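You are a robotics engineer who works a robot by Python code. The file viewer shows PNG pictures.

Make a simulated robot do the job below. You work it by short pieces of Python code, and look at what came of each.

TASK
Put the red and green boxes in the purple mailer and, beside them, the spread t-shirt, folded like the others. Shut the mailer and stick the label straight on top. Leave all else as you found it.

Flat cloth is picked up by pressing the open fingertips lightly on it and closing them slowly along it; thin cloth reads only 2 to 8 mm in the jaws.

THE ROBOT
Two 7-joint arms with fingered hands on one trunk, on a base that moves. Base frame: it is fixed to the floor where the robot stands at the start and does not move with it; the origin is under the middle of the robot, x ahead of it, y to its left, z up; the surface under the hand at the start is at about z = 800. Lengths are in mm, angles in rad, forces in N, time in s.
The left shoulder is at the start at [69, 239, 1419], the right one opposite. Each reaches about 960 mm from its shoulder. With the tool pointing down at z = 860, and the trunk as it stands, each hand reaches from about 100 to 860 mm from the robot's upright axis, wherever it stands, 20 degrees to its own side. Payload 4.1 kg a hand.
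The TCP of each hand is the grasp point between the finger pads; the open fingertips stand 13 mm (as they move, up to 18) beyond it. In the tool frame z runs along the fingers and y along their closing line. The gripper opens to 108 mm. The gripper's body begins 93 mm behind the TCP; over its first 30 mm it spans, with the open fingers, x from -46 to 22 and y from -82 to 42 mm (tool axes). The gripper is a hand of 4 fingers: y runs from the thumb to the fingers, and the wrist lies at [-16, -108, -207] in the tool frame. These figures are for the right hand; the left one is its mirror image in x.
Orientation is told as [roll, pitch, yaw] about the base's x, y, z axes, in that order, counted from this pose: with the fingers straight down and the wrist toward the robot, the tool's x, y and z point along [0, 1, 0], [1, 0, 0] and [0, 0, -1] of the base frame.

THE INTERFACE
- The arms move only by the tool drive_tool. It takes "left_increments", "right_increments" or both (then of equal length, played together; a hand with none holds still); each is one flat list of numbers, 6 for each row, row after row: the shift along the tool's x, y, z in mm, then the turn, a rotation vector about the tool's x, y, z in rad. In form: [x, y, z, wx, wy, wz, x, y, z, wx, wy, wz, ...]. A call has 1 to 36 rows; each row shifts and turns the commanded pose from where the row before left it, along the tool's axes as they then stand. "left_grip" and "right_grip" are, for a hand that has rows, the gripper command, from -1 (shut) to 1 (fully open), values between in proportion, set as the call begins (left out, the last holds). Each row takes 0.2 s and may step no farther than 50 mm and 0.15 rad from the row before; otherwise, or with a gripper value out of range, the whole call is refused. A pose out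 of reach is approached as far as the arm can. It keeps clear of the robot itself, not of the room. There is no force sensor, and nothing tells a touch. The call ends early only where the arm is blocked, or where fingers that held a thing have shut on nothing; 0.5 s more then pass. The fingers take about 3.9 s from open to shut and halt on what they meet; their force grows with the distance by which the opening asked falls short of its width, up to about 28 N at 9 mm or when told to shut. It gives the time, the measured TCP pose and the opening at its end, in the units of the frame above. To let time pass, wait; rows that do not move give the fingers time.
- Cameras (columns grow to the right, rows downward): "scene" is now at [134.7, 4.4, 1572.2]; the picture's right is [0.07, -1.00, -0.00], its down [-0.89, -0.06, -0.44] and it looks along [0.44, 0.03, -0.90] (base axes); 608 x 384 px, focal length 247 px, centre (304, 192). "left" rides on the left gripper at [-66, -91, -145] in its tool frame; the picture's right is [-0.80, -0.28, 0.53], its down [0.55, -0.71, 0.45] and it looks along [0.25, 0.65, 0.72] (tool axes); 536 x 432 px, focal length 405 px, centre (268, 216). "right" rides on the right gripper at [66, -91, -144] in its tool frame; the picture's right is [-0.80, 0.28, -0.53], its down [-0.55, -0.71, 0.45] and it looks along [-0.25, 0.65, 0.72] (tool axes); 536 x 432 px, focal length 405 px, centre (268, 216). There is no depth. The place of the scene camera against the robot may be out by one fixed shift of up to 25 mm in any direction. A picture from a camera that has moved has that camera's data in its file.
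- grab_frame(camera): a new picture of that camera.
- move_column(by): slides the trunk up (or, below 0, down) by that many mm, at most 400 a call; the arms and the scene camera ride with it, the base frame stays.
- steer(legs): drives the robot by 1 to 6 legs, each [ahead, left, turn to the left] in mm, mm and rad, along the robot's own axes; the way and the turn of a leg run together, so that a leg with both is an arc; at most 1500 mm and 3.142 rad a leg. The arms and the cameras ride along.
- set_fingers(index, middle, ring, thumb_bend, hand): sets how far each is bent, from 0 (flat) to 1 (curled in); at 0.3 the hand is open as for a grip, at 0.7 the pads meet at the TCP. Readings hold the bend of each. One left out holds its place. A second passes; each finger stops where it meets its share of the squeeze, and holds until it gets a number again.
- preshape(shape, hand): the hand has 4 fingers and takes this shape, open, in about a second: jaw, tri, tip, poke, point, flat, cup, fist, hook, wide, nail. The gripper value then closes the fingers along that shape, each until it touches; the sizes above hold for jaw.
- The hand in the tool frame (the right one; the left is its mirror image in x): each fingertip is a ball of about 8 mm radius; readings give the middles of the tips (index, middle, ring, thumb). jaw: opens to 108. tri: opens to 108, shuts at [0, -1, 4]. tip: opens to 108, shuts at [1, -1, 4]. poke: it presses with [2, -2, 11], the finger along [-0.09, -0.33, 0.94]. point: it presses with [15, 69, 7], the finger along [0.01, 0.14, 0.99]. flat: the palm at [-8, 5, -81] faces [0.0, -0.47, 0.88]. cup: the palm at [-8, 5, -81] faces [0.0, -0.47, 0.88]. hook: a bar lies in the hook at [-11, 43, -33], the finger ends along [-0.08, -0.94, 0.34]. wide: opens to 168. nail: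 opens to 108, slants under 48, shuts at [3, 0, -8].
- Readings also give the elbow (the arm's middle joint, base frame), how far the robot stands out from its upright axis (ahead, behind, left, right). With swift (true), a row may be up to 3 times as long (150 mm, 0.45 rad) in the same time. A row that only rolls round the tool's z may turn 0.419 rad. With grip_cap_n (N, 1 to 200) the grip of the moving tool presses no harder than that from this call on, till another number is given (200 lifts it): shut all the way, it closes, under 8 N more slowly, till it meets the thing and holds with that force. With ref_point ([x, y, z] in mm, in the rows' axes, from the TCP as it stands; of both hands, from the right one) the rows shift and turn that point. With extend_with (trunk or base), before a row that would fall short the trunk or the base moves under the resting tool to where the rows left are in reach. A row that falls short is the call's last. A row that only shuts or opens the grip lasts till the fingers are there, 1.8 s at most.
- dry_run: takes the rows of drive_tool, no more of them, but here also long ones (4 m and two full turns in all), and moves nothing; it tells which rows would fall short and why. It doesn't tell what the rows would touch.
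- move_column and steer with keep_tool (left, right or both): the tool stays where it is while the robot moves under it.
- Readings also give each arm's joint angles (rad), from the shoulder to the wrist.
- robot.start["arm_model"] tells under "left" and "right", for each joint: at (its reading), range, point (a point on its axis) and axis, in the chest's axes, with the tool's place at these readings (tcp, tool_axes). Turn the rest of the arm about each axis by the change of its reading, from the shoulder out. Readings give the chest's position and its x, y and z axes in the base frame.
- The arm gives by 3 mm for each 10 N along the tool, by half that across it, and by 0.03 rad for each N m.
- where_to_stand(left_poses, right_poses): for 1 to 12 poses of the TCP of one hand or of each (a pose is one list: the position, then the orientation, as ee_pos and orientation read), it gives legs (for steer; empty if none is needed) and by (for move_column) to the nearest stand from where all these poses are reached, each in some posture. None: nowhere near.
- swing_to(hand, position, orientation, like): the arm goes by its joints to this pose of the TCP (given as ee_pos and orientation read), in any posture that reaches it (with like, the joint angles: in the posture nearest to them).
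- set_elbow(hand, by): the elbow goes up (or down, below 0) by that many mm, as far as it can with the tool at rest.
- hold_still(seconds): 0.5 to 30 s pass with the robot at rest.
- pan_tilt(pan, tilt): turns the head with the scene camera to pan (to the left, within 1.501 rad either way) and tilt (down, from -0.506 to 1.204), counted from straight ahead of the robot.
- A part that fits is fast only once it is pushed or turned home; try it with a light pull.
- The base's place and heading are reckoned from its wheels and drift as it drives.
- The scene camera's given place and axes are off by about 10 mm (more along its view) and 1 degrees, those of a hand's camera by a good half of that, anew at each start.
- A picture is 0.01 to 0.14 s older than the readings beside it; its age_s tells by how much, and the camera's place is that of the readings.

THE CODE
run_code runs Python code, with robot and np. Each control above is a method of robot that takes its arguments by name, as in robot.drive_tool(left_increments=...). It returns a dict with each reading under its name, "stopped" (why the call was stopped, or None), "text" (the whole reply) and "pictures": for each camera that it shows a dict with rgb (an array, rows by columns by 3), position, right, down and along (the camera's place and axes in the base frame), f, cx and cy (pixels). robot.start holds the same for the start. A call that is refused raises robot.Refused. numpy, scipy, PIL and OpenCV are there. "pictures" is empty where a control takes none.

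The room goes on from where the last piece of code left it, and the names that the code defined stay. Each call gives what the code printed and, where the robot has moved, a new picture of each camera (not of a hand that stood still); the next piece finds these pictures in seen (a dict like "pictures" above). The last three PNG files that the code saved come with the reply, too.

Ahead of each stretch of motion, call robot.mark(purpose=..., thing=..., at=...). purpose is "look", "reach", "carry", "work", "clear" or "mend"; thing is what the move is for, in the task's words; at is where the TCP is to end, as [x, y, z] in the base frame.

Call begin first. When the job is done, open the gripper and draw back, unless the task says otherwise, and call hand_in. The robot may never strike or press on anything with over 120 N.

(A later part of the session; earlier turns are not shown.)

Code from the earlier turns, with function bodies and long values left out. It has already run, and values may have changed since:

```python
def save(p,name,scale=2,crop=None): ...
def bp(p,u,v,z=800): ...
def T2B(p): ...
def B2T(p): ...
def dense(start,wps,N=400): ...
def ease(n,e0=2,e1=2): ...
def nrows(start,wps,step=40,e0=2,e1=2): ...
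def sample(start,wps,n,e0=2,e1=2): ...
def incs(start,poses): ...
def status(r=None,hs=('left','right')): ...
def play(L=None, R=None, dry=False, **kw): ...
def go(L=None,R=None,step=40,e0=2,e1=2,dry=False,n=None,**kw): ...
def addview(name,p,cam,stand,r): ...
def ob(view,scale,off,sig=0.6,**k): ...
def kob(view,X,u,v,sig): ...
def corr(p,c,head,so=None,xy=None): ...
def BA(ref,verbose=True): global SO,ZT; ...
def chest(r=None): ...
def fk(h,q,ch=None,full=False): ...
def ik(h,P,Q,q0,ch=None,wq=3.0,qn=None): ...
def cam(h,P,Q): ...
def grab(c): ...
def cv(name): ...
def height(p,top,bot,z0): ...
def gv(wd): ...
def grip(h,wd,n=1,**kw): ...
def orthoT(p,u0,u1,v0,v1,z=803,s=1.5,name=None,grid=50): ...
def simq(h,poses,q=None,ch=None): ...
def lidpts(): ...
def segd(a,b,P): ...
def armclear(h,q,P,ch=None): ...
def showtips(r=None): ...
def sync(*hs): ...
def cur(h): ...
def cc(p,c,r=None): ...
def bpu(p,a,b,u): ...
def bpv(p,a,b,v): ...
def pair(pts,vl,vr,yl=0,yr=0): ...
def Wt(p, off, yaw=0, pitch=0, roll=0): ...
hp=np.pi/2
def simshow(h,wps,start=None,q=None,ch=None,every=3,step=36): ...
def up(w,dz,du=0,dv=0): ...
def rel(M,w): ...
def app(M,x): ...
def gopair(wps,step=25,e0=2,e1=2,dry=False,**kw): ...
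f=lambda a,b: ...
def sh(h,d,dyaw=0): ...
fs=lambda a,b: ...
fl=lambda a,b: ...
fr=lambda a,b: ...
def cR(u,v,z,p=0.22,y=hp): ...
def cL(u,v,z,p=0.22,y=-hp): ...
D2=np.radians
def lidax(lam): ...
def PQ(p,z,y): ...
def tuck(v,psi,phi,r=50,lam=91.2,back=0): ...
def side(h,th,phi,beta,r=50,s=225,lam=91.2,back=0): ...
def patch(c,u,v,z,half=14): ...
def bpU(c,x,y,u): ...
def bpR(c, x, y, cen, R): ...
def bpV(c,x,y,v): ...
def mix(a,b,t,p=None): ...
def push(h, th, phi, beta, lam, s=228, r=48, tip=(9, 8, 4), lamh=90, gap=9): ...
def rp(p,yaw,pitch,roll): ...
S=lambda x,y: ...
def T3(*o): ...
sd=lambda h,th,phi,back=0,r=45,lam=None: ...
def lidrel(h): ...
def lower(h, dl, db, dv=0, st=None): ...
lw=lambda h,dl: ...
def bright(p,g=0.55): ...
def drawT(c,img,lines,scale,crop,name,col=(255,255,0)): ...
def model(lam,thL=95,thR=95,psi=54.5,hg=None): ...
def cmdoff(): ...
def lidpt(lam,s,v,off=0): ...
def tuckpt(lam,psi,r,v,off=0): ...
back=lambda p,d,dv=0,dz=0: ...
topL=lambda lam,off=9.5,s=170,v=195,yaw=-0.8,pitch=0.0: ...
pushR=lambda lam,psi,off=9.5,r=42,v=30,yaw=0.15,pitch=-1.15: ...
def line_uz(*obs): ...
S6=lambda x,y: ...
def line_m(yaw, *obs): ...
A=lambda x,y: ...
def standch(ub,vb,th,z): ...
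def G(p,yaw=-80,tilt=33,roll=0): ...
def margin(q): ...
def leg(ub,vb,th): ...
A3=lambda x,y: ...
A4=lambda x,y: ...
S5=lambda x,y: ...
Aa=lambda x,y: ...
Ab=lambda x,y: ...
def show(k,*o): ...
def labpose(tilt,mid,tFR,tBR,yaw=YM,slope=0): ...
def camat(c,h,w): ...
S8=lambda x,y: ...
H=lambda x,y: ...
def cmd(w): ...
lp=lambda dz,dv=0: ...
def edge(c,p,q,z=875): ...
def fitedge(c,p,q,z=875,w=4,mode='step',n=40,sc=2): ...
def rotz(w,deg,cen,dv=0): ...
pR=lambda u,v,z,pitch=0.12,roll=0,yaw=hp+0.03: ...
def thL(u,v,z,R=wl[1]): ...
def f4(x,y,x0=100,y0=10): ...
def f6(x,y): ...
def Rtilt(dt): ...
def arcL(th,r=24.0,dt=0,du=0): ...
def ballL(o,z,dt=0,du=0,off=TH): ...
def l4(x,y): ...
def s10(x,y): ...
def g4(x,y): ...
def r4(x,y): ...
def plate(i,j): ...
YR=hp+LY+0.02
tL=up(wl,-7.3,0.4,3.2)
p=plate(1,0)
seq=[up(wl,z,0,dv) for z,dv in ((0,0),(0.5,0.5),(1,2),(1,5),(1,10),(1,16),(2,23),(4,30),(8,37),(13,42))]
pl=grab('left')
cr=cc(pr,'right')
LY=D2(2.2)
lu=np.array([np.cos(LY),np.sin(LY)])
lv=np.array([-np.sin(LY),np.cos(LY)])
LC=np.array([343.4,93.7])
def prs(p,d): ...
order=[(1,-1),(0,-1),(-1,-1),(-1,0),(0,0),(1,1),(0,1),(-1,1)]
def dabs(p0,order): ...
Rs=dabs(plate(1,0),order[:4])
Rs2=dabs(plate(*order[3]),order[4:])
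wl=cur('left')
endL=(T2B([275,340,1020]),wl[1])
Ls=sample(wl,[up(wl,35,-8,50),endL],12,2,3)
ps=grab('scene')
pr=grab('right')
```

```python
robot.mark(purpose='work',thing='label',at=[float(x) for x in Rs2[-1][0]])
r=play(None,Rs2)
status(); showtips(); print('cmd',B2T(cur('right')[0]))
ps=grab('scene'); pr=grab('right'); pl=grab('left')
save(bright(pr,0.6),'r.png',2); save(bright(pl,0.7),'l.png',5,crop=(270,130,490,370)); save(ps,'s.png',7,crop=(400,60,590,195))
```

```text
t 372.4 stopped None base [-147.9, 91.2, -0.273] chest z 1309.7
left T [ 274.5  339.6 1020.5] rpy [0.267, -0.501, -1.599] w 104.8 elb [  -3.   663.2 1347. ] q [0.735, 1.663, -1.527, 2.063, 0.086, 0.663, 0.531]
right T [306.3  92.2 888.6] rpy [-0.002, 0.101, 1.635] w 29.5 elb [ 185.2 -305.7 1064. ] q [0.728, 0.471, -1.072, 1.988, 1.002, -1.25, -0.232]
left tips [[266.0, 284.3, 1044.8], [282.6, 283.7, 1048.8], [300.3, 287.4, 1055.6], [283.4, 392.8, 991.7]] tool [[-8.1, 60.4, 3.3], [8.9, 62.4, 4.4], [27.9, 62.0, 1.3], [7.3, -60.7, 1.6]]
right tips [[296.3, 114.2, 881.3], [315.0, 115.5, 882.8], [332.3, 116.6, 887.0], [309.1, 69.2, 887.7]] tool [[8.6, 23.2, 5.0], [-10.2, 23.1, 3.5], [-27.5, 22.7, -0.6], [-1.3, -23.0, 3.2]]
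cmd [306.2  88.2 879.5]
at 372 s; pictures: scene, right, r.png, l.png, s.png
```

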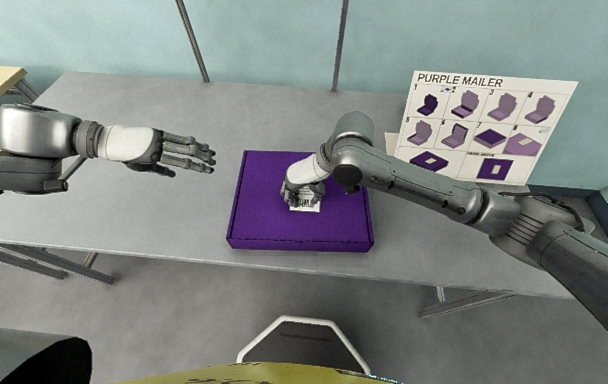

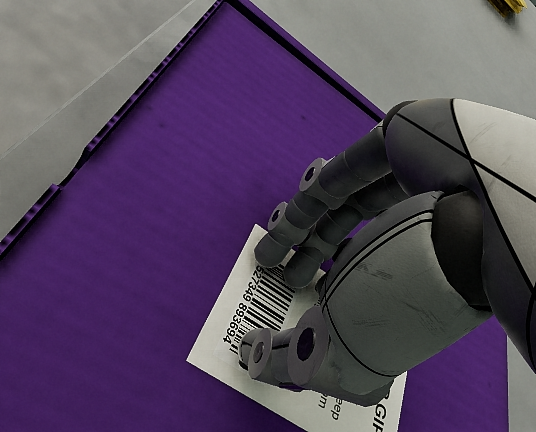

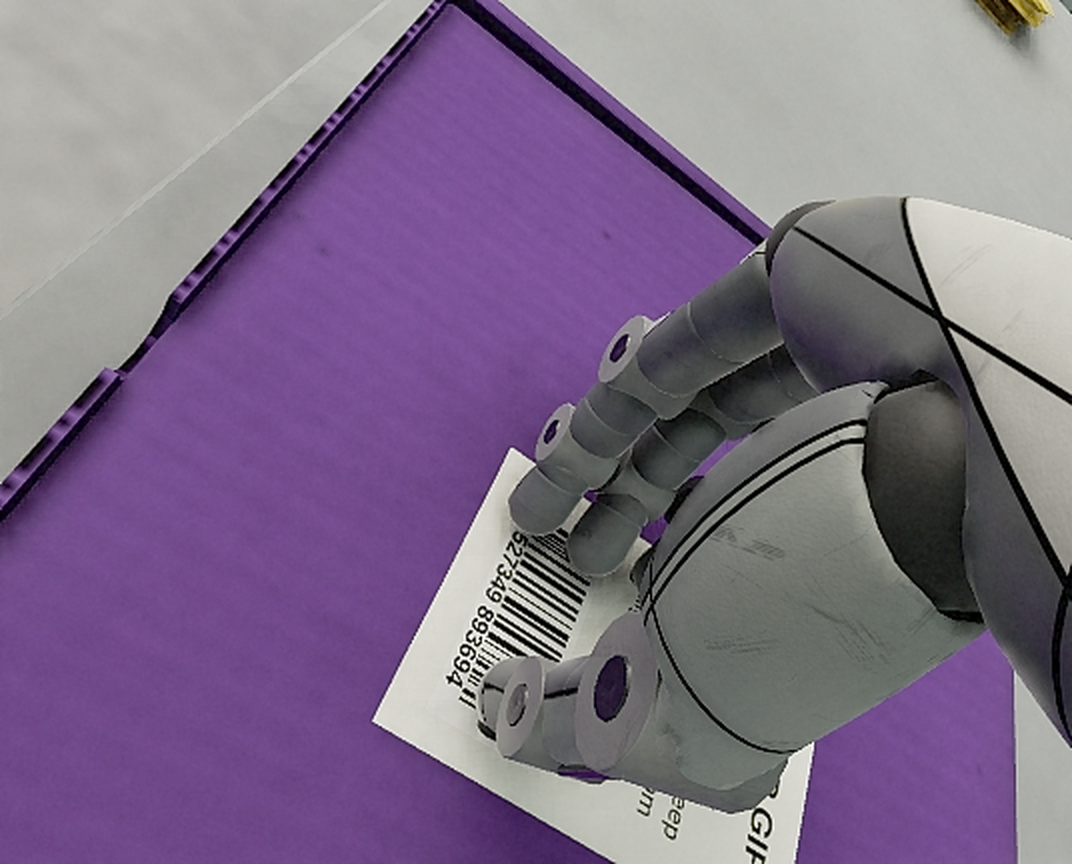

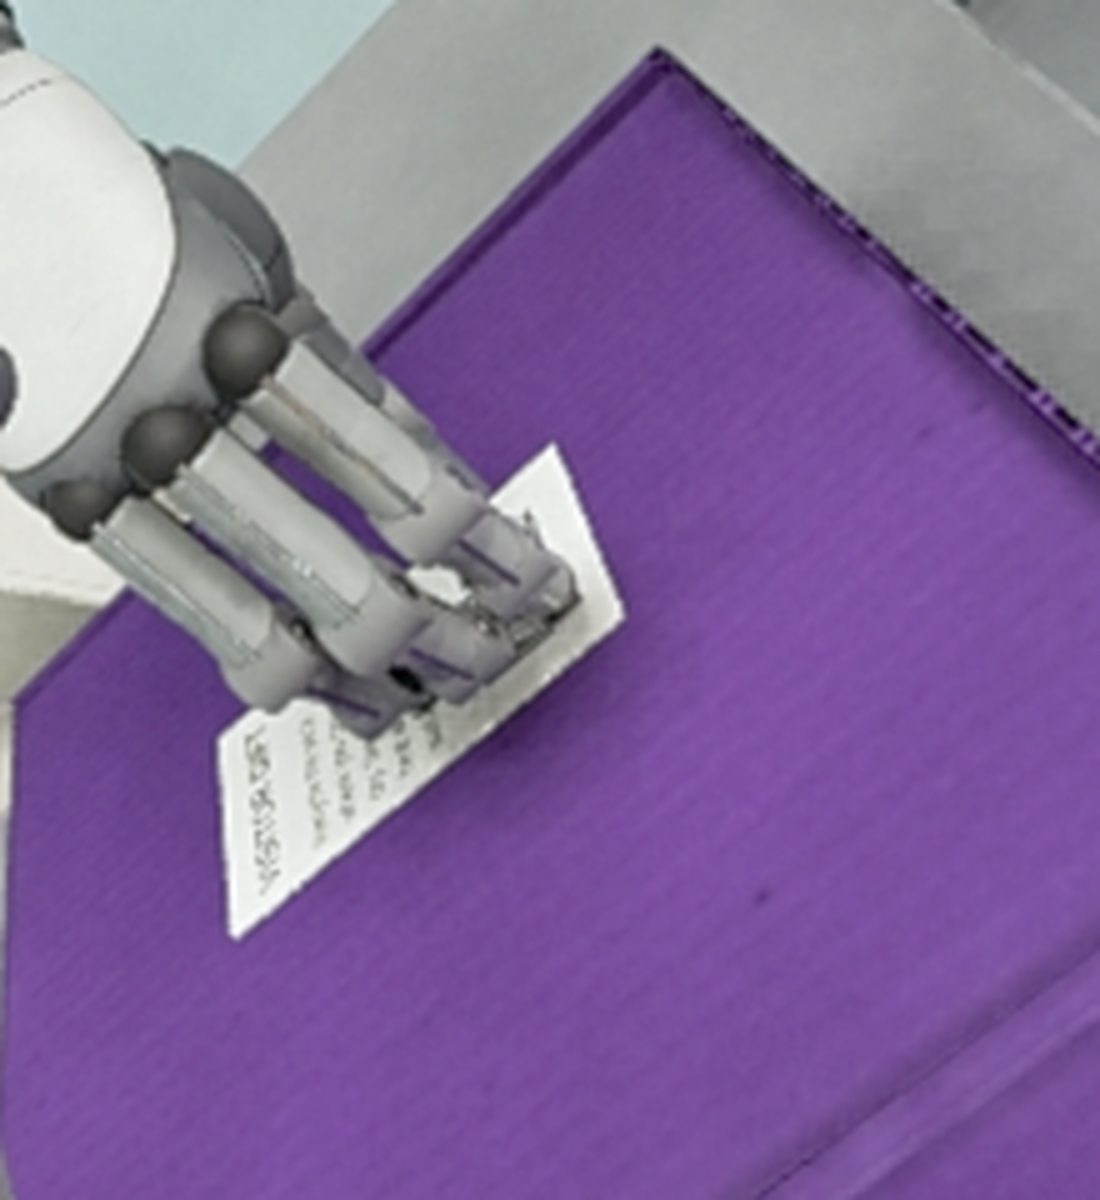

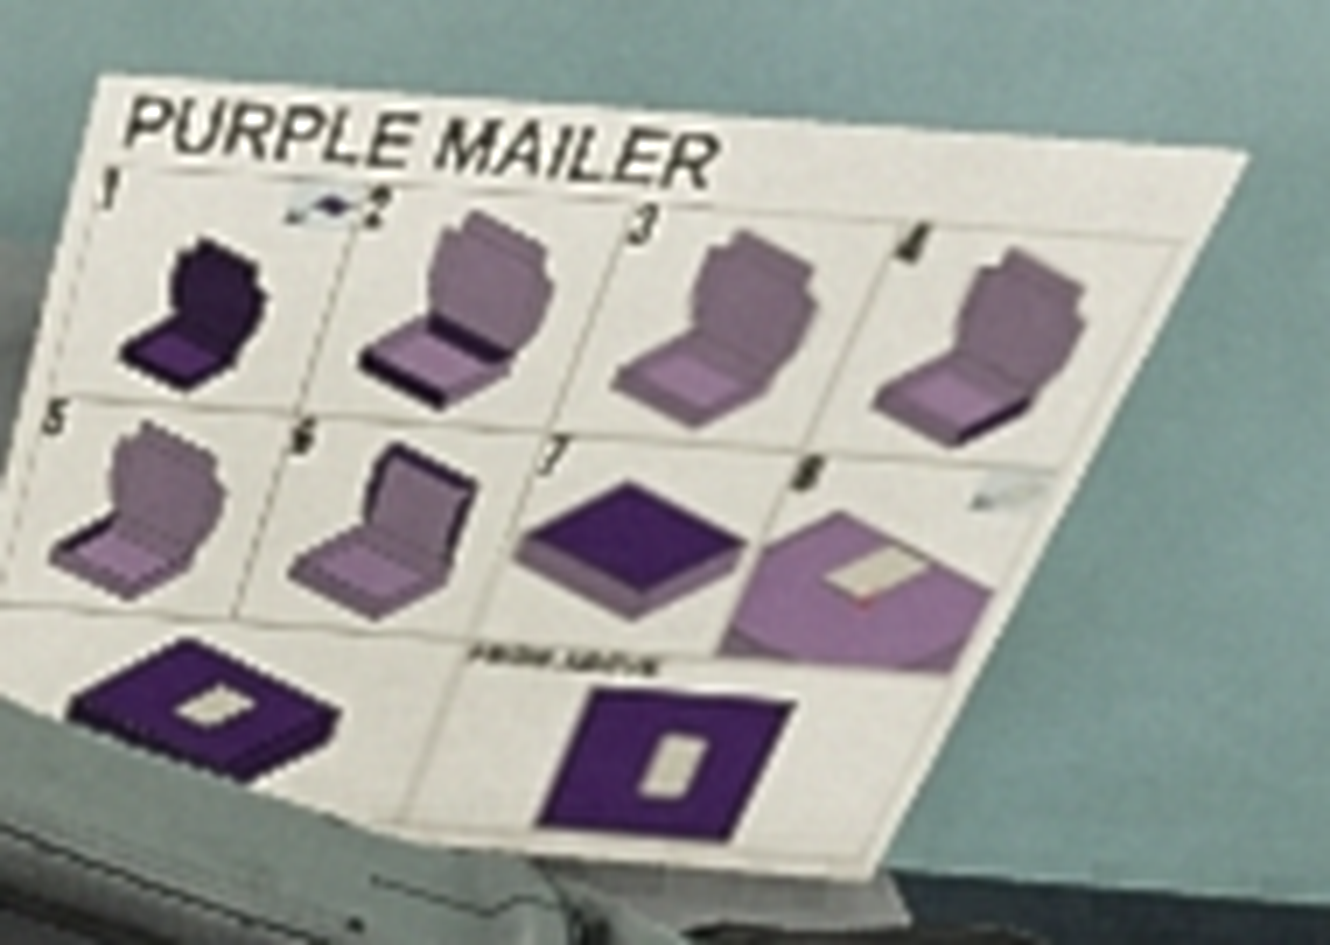

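```python
p=plate(-1,1)
a=prs(p,0); b=up(a,30,-2,-4); endR=(T2B([285,-110,1010]),a[1]); m=(T2B([298,40,965]),a[1])
seq=[prs(p,3),up(a,4)]+sample(up(a,4),[b,m,endR],9,0,3)
r=play(None,seq,dry=True)
robot.mark(purpose='clear',thing='label',at=[float(x) for x in endR[0]])
r=play(None,seq[:3]) if False else None
r=play(None,seq,right_grip=1)
status(); showtips()
ps=grab('scene'); pr=grab('right'); pl=grab('left')
cr=cc(pr,'right'); cs=cc(ps,'scene'); cl=cc(pl,'left')
save(bright(pr,0.6),'r.png',2); save(bright(pl,0.7),'l.png',2); save(bright(ps,0.7),'s.png',6,crop=(205,135,385,265))
```

```text
every row is in reach
right fingertips at the last pose, as now bent (base frame): [[241.0, -158.0, 1004.0], [260.0, -163.0, 1004.0], [277.0, -166.0, 1008.0], [242.0, -205.0, 1010.0]]
t 375.1 stopped None base [-147.9, 91.1, -0.273] chest z 1309.1
left T [ 275.1  339.3 1020.9] rpy [0.265, -0.499, -1.597] w 104.8 elb [  -3.   663.2 1348. ] q [0.735, 1.667, -1.527, 2.063, 0.086, 0.667, 0.531]
right T [ 285.2 -111.2 1010.5] rpy [0.002, 0.119, 1.635] w 106.2 elb [ 121.2 -479.  1166. ] q [0.654, 1.009, -0.71, 2.37, 1.447, -1.332, -0.349]
left tips [[266.7, 283.9, 1045.1], [283.4, 283.3, 1049.1], [301.0, 287.0, 1055.9], [283.9, 392.5, 992.2]] tool [[-8.1, 60.4, 3.3], [8.9, 62.4, 4.4], [27.9, 62.0, 1.3], [7.3, -60.7, 1.6]]
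right tips [[272.9, -51.2, 999.8], [290.7, -49.7, 998.9], [307.4, -48.5, 1003.0], [295.6, -171.0, 1015.8]] tool [[8.4, 61.5, 3.4], [-9.5, 61.9, 4.3], [-26.2, 61.6, 0.1], [-6.6, -60.6, 1.9]]
at 375 s; pictures: scene, right, r.png, l.png, s.png
```

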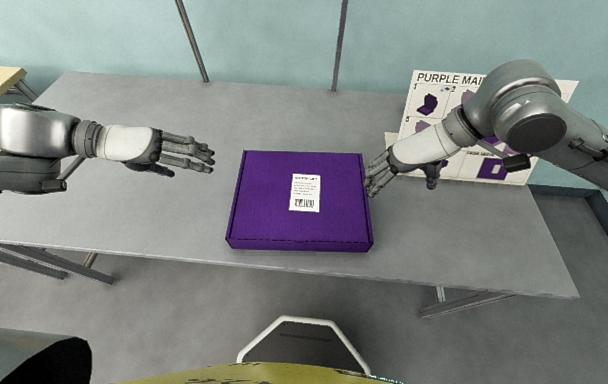

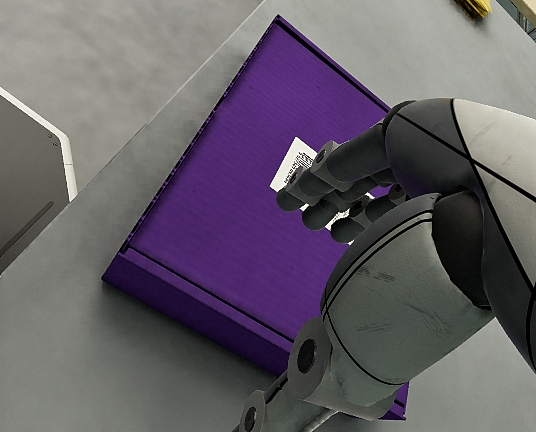

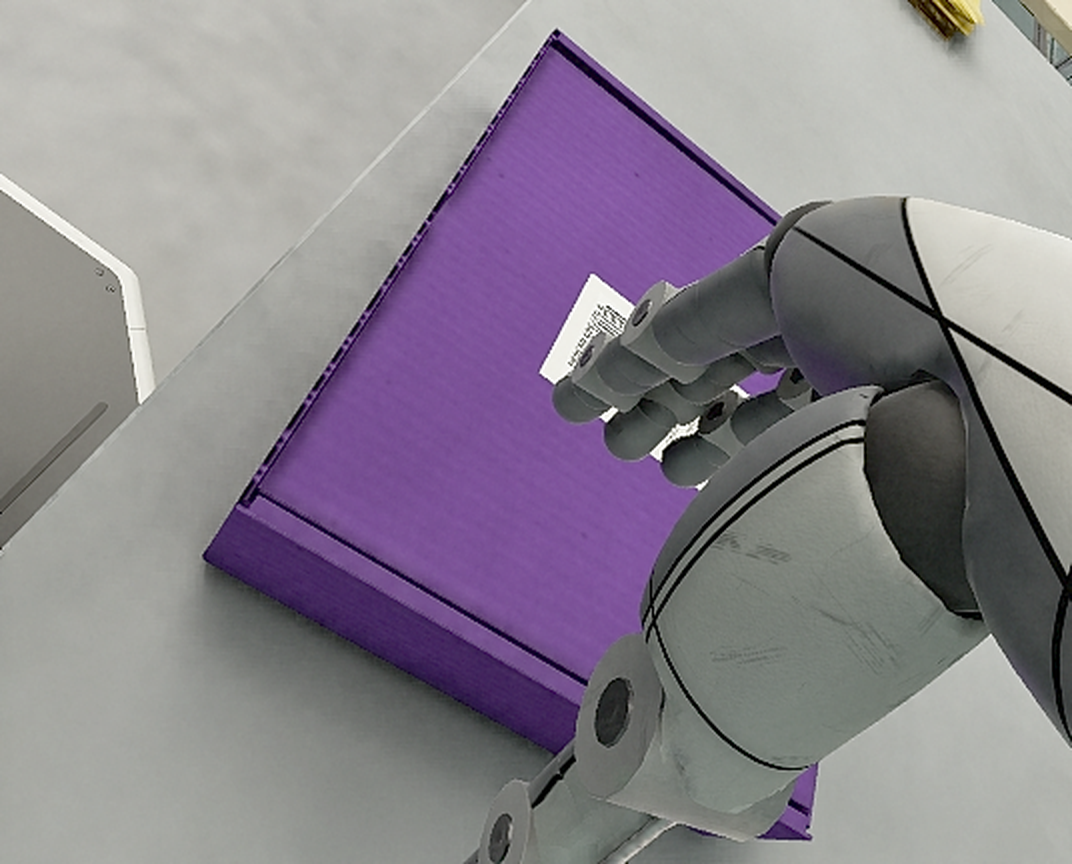

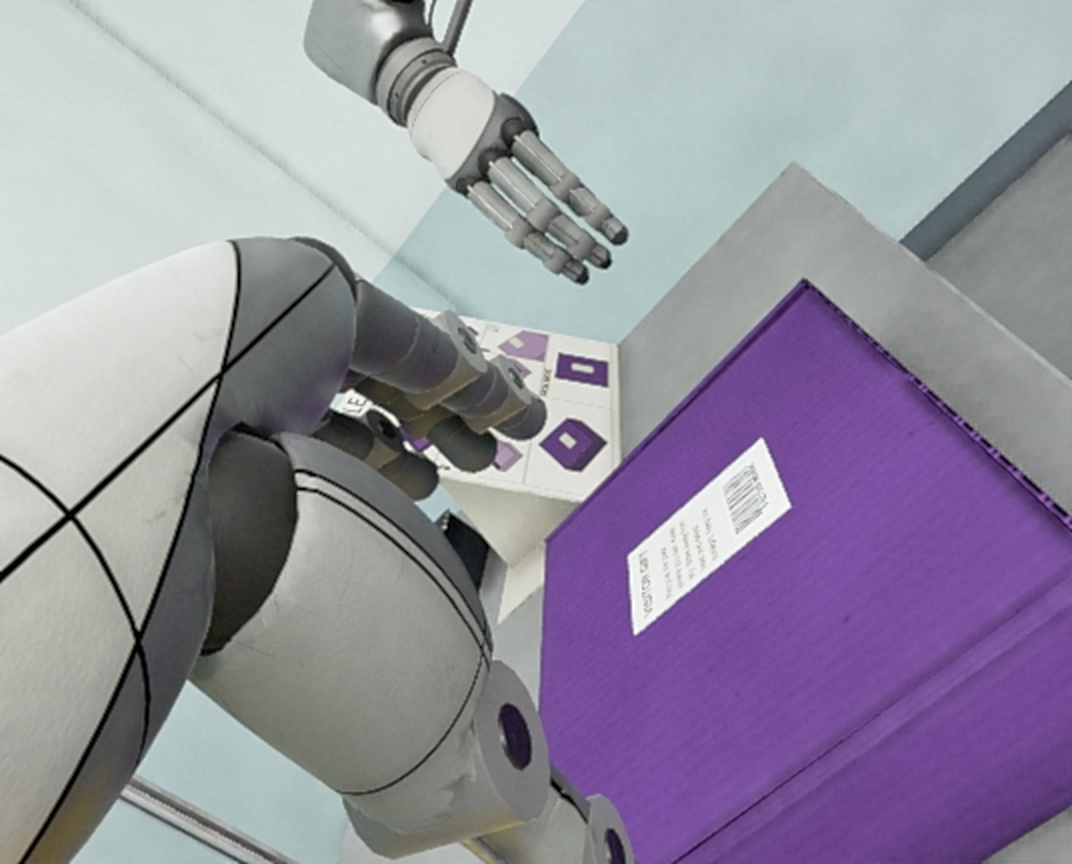

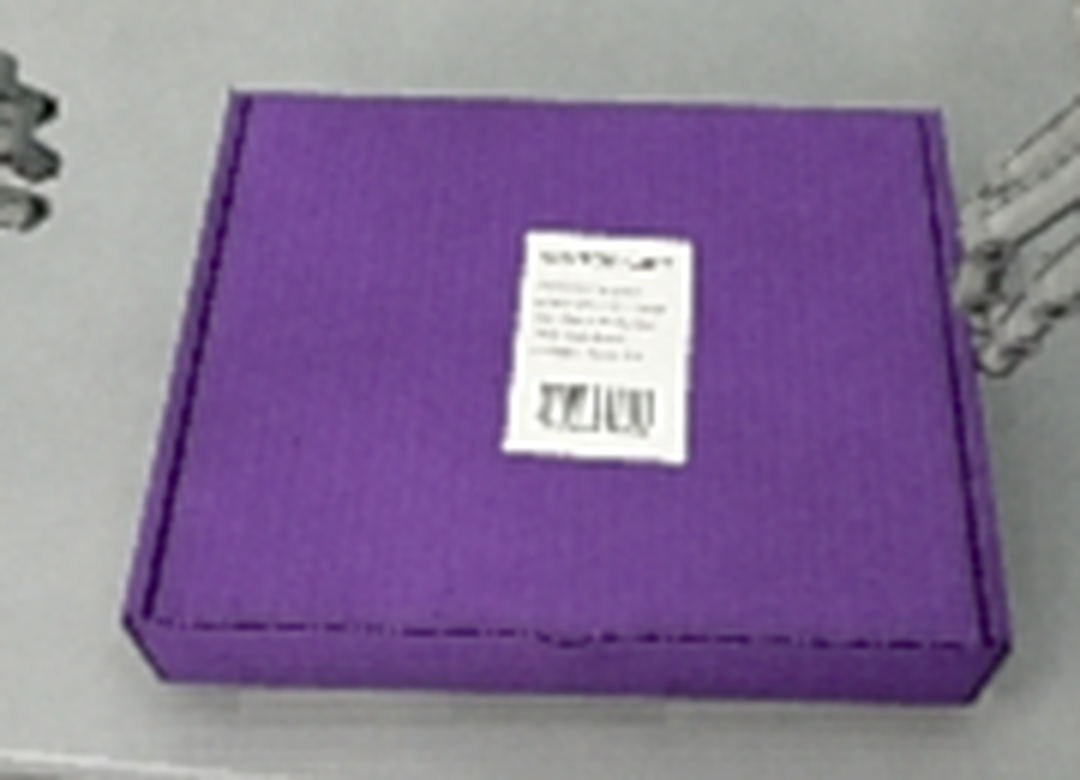

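```python
print('scene: label right',fitedge(cs,f6(692,248),f6(686,458),875,w=2),'left',fitedge(cs,f6(527,240),f6(504,446),875,w=2))
print('scene: mailer back',fitedge(cs,f6(260,92),f6(910,113),875,w=3),'front',fitedge(cs,f6(170,683),f6(960,702),802,w=3))
print('left cam: label edges',fitedge(cl,(788,510),(640,632),874,w=3),fitedge(cl,(758,440),(632,550),874,w=3))
print('left cam: mailer right',fitedge(cl,(798,284),(630,455),875,w=3),'back',fitedge(cl,(546,548),(540,700),875,w=3))
C={k:B2T(bp(cs,*H(*f6(*p)),875)) for k,p in dict(BL=(230,91),BR=(941,112),FL=(123,620),FR=(1012,647)).items()}
Lc=np.mean([B2T(bp(cs,*H(*f6(*p)),874)) for p in ((527,233),(693,240),(686,465),(502,453))],0)
print('mailer centre',np.mean(list(C.values()),0),'label centre',Lc)
s0=robot.start['pictures']['scene']['rgb']
save(np.vstack([s0,ps['rgb']]),'cmp.png',2)
```

```text
scene: label right (array([342.8,  55.9]), 1.71, 0.32) left (array([339.8, 133.9]), 2.02, 0.3)
scene: mailer back (array([487.4, 117.2]), 4.26, 0.47) front (array([204.2,  96.3]), 4.29, 0.31)
left cam: label edges (array([342.6, 128.6]), -0.26, 0.22) (array([347. ,  47.9]), -0.86, 0.16)
left cam: mailer right (array([311.8, -87.7]), 3.5, 0.38) back (array([499.3,  36.5]), 5.27, 0.24)
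mailer centre [345.1 106.  875. ] label centre [344.2  94.4 874. ]
at 375 s; pictures: cmp.png
```

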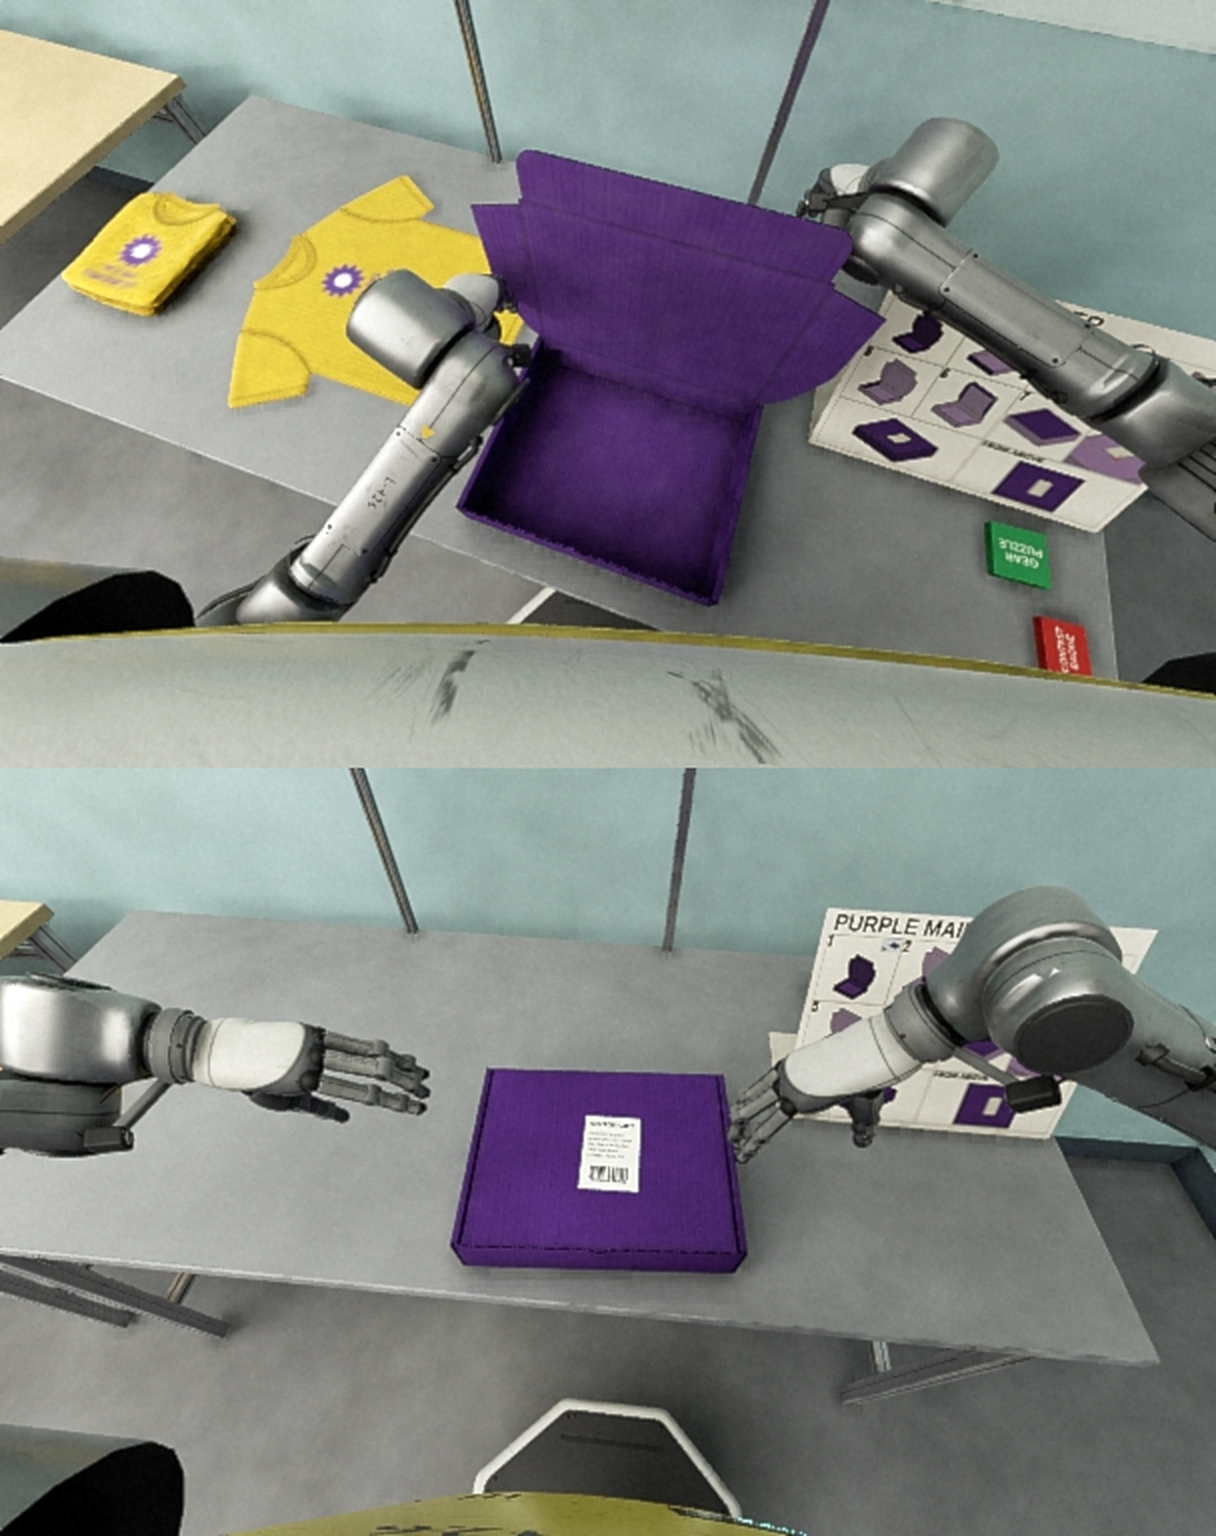

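Request:
hand_in()

```text
Handed in.
```

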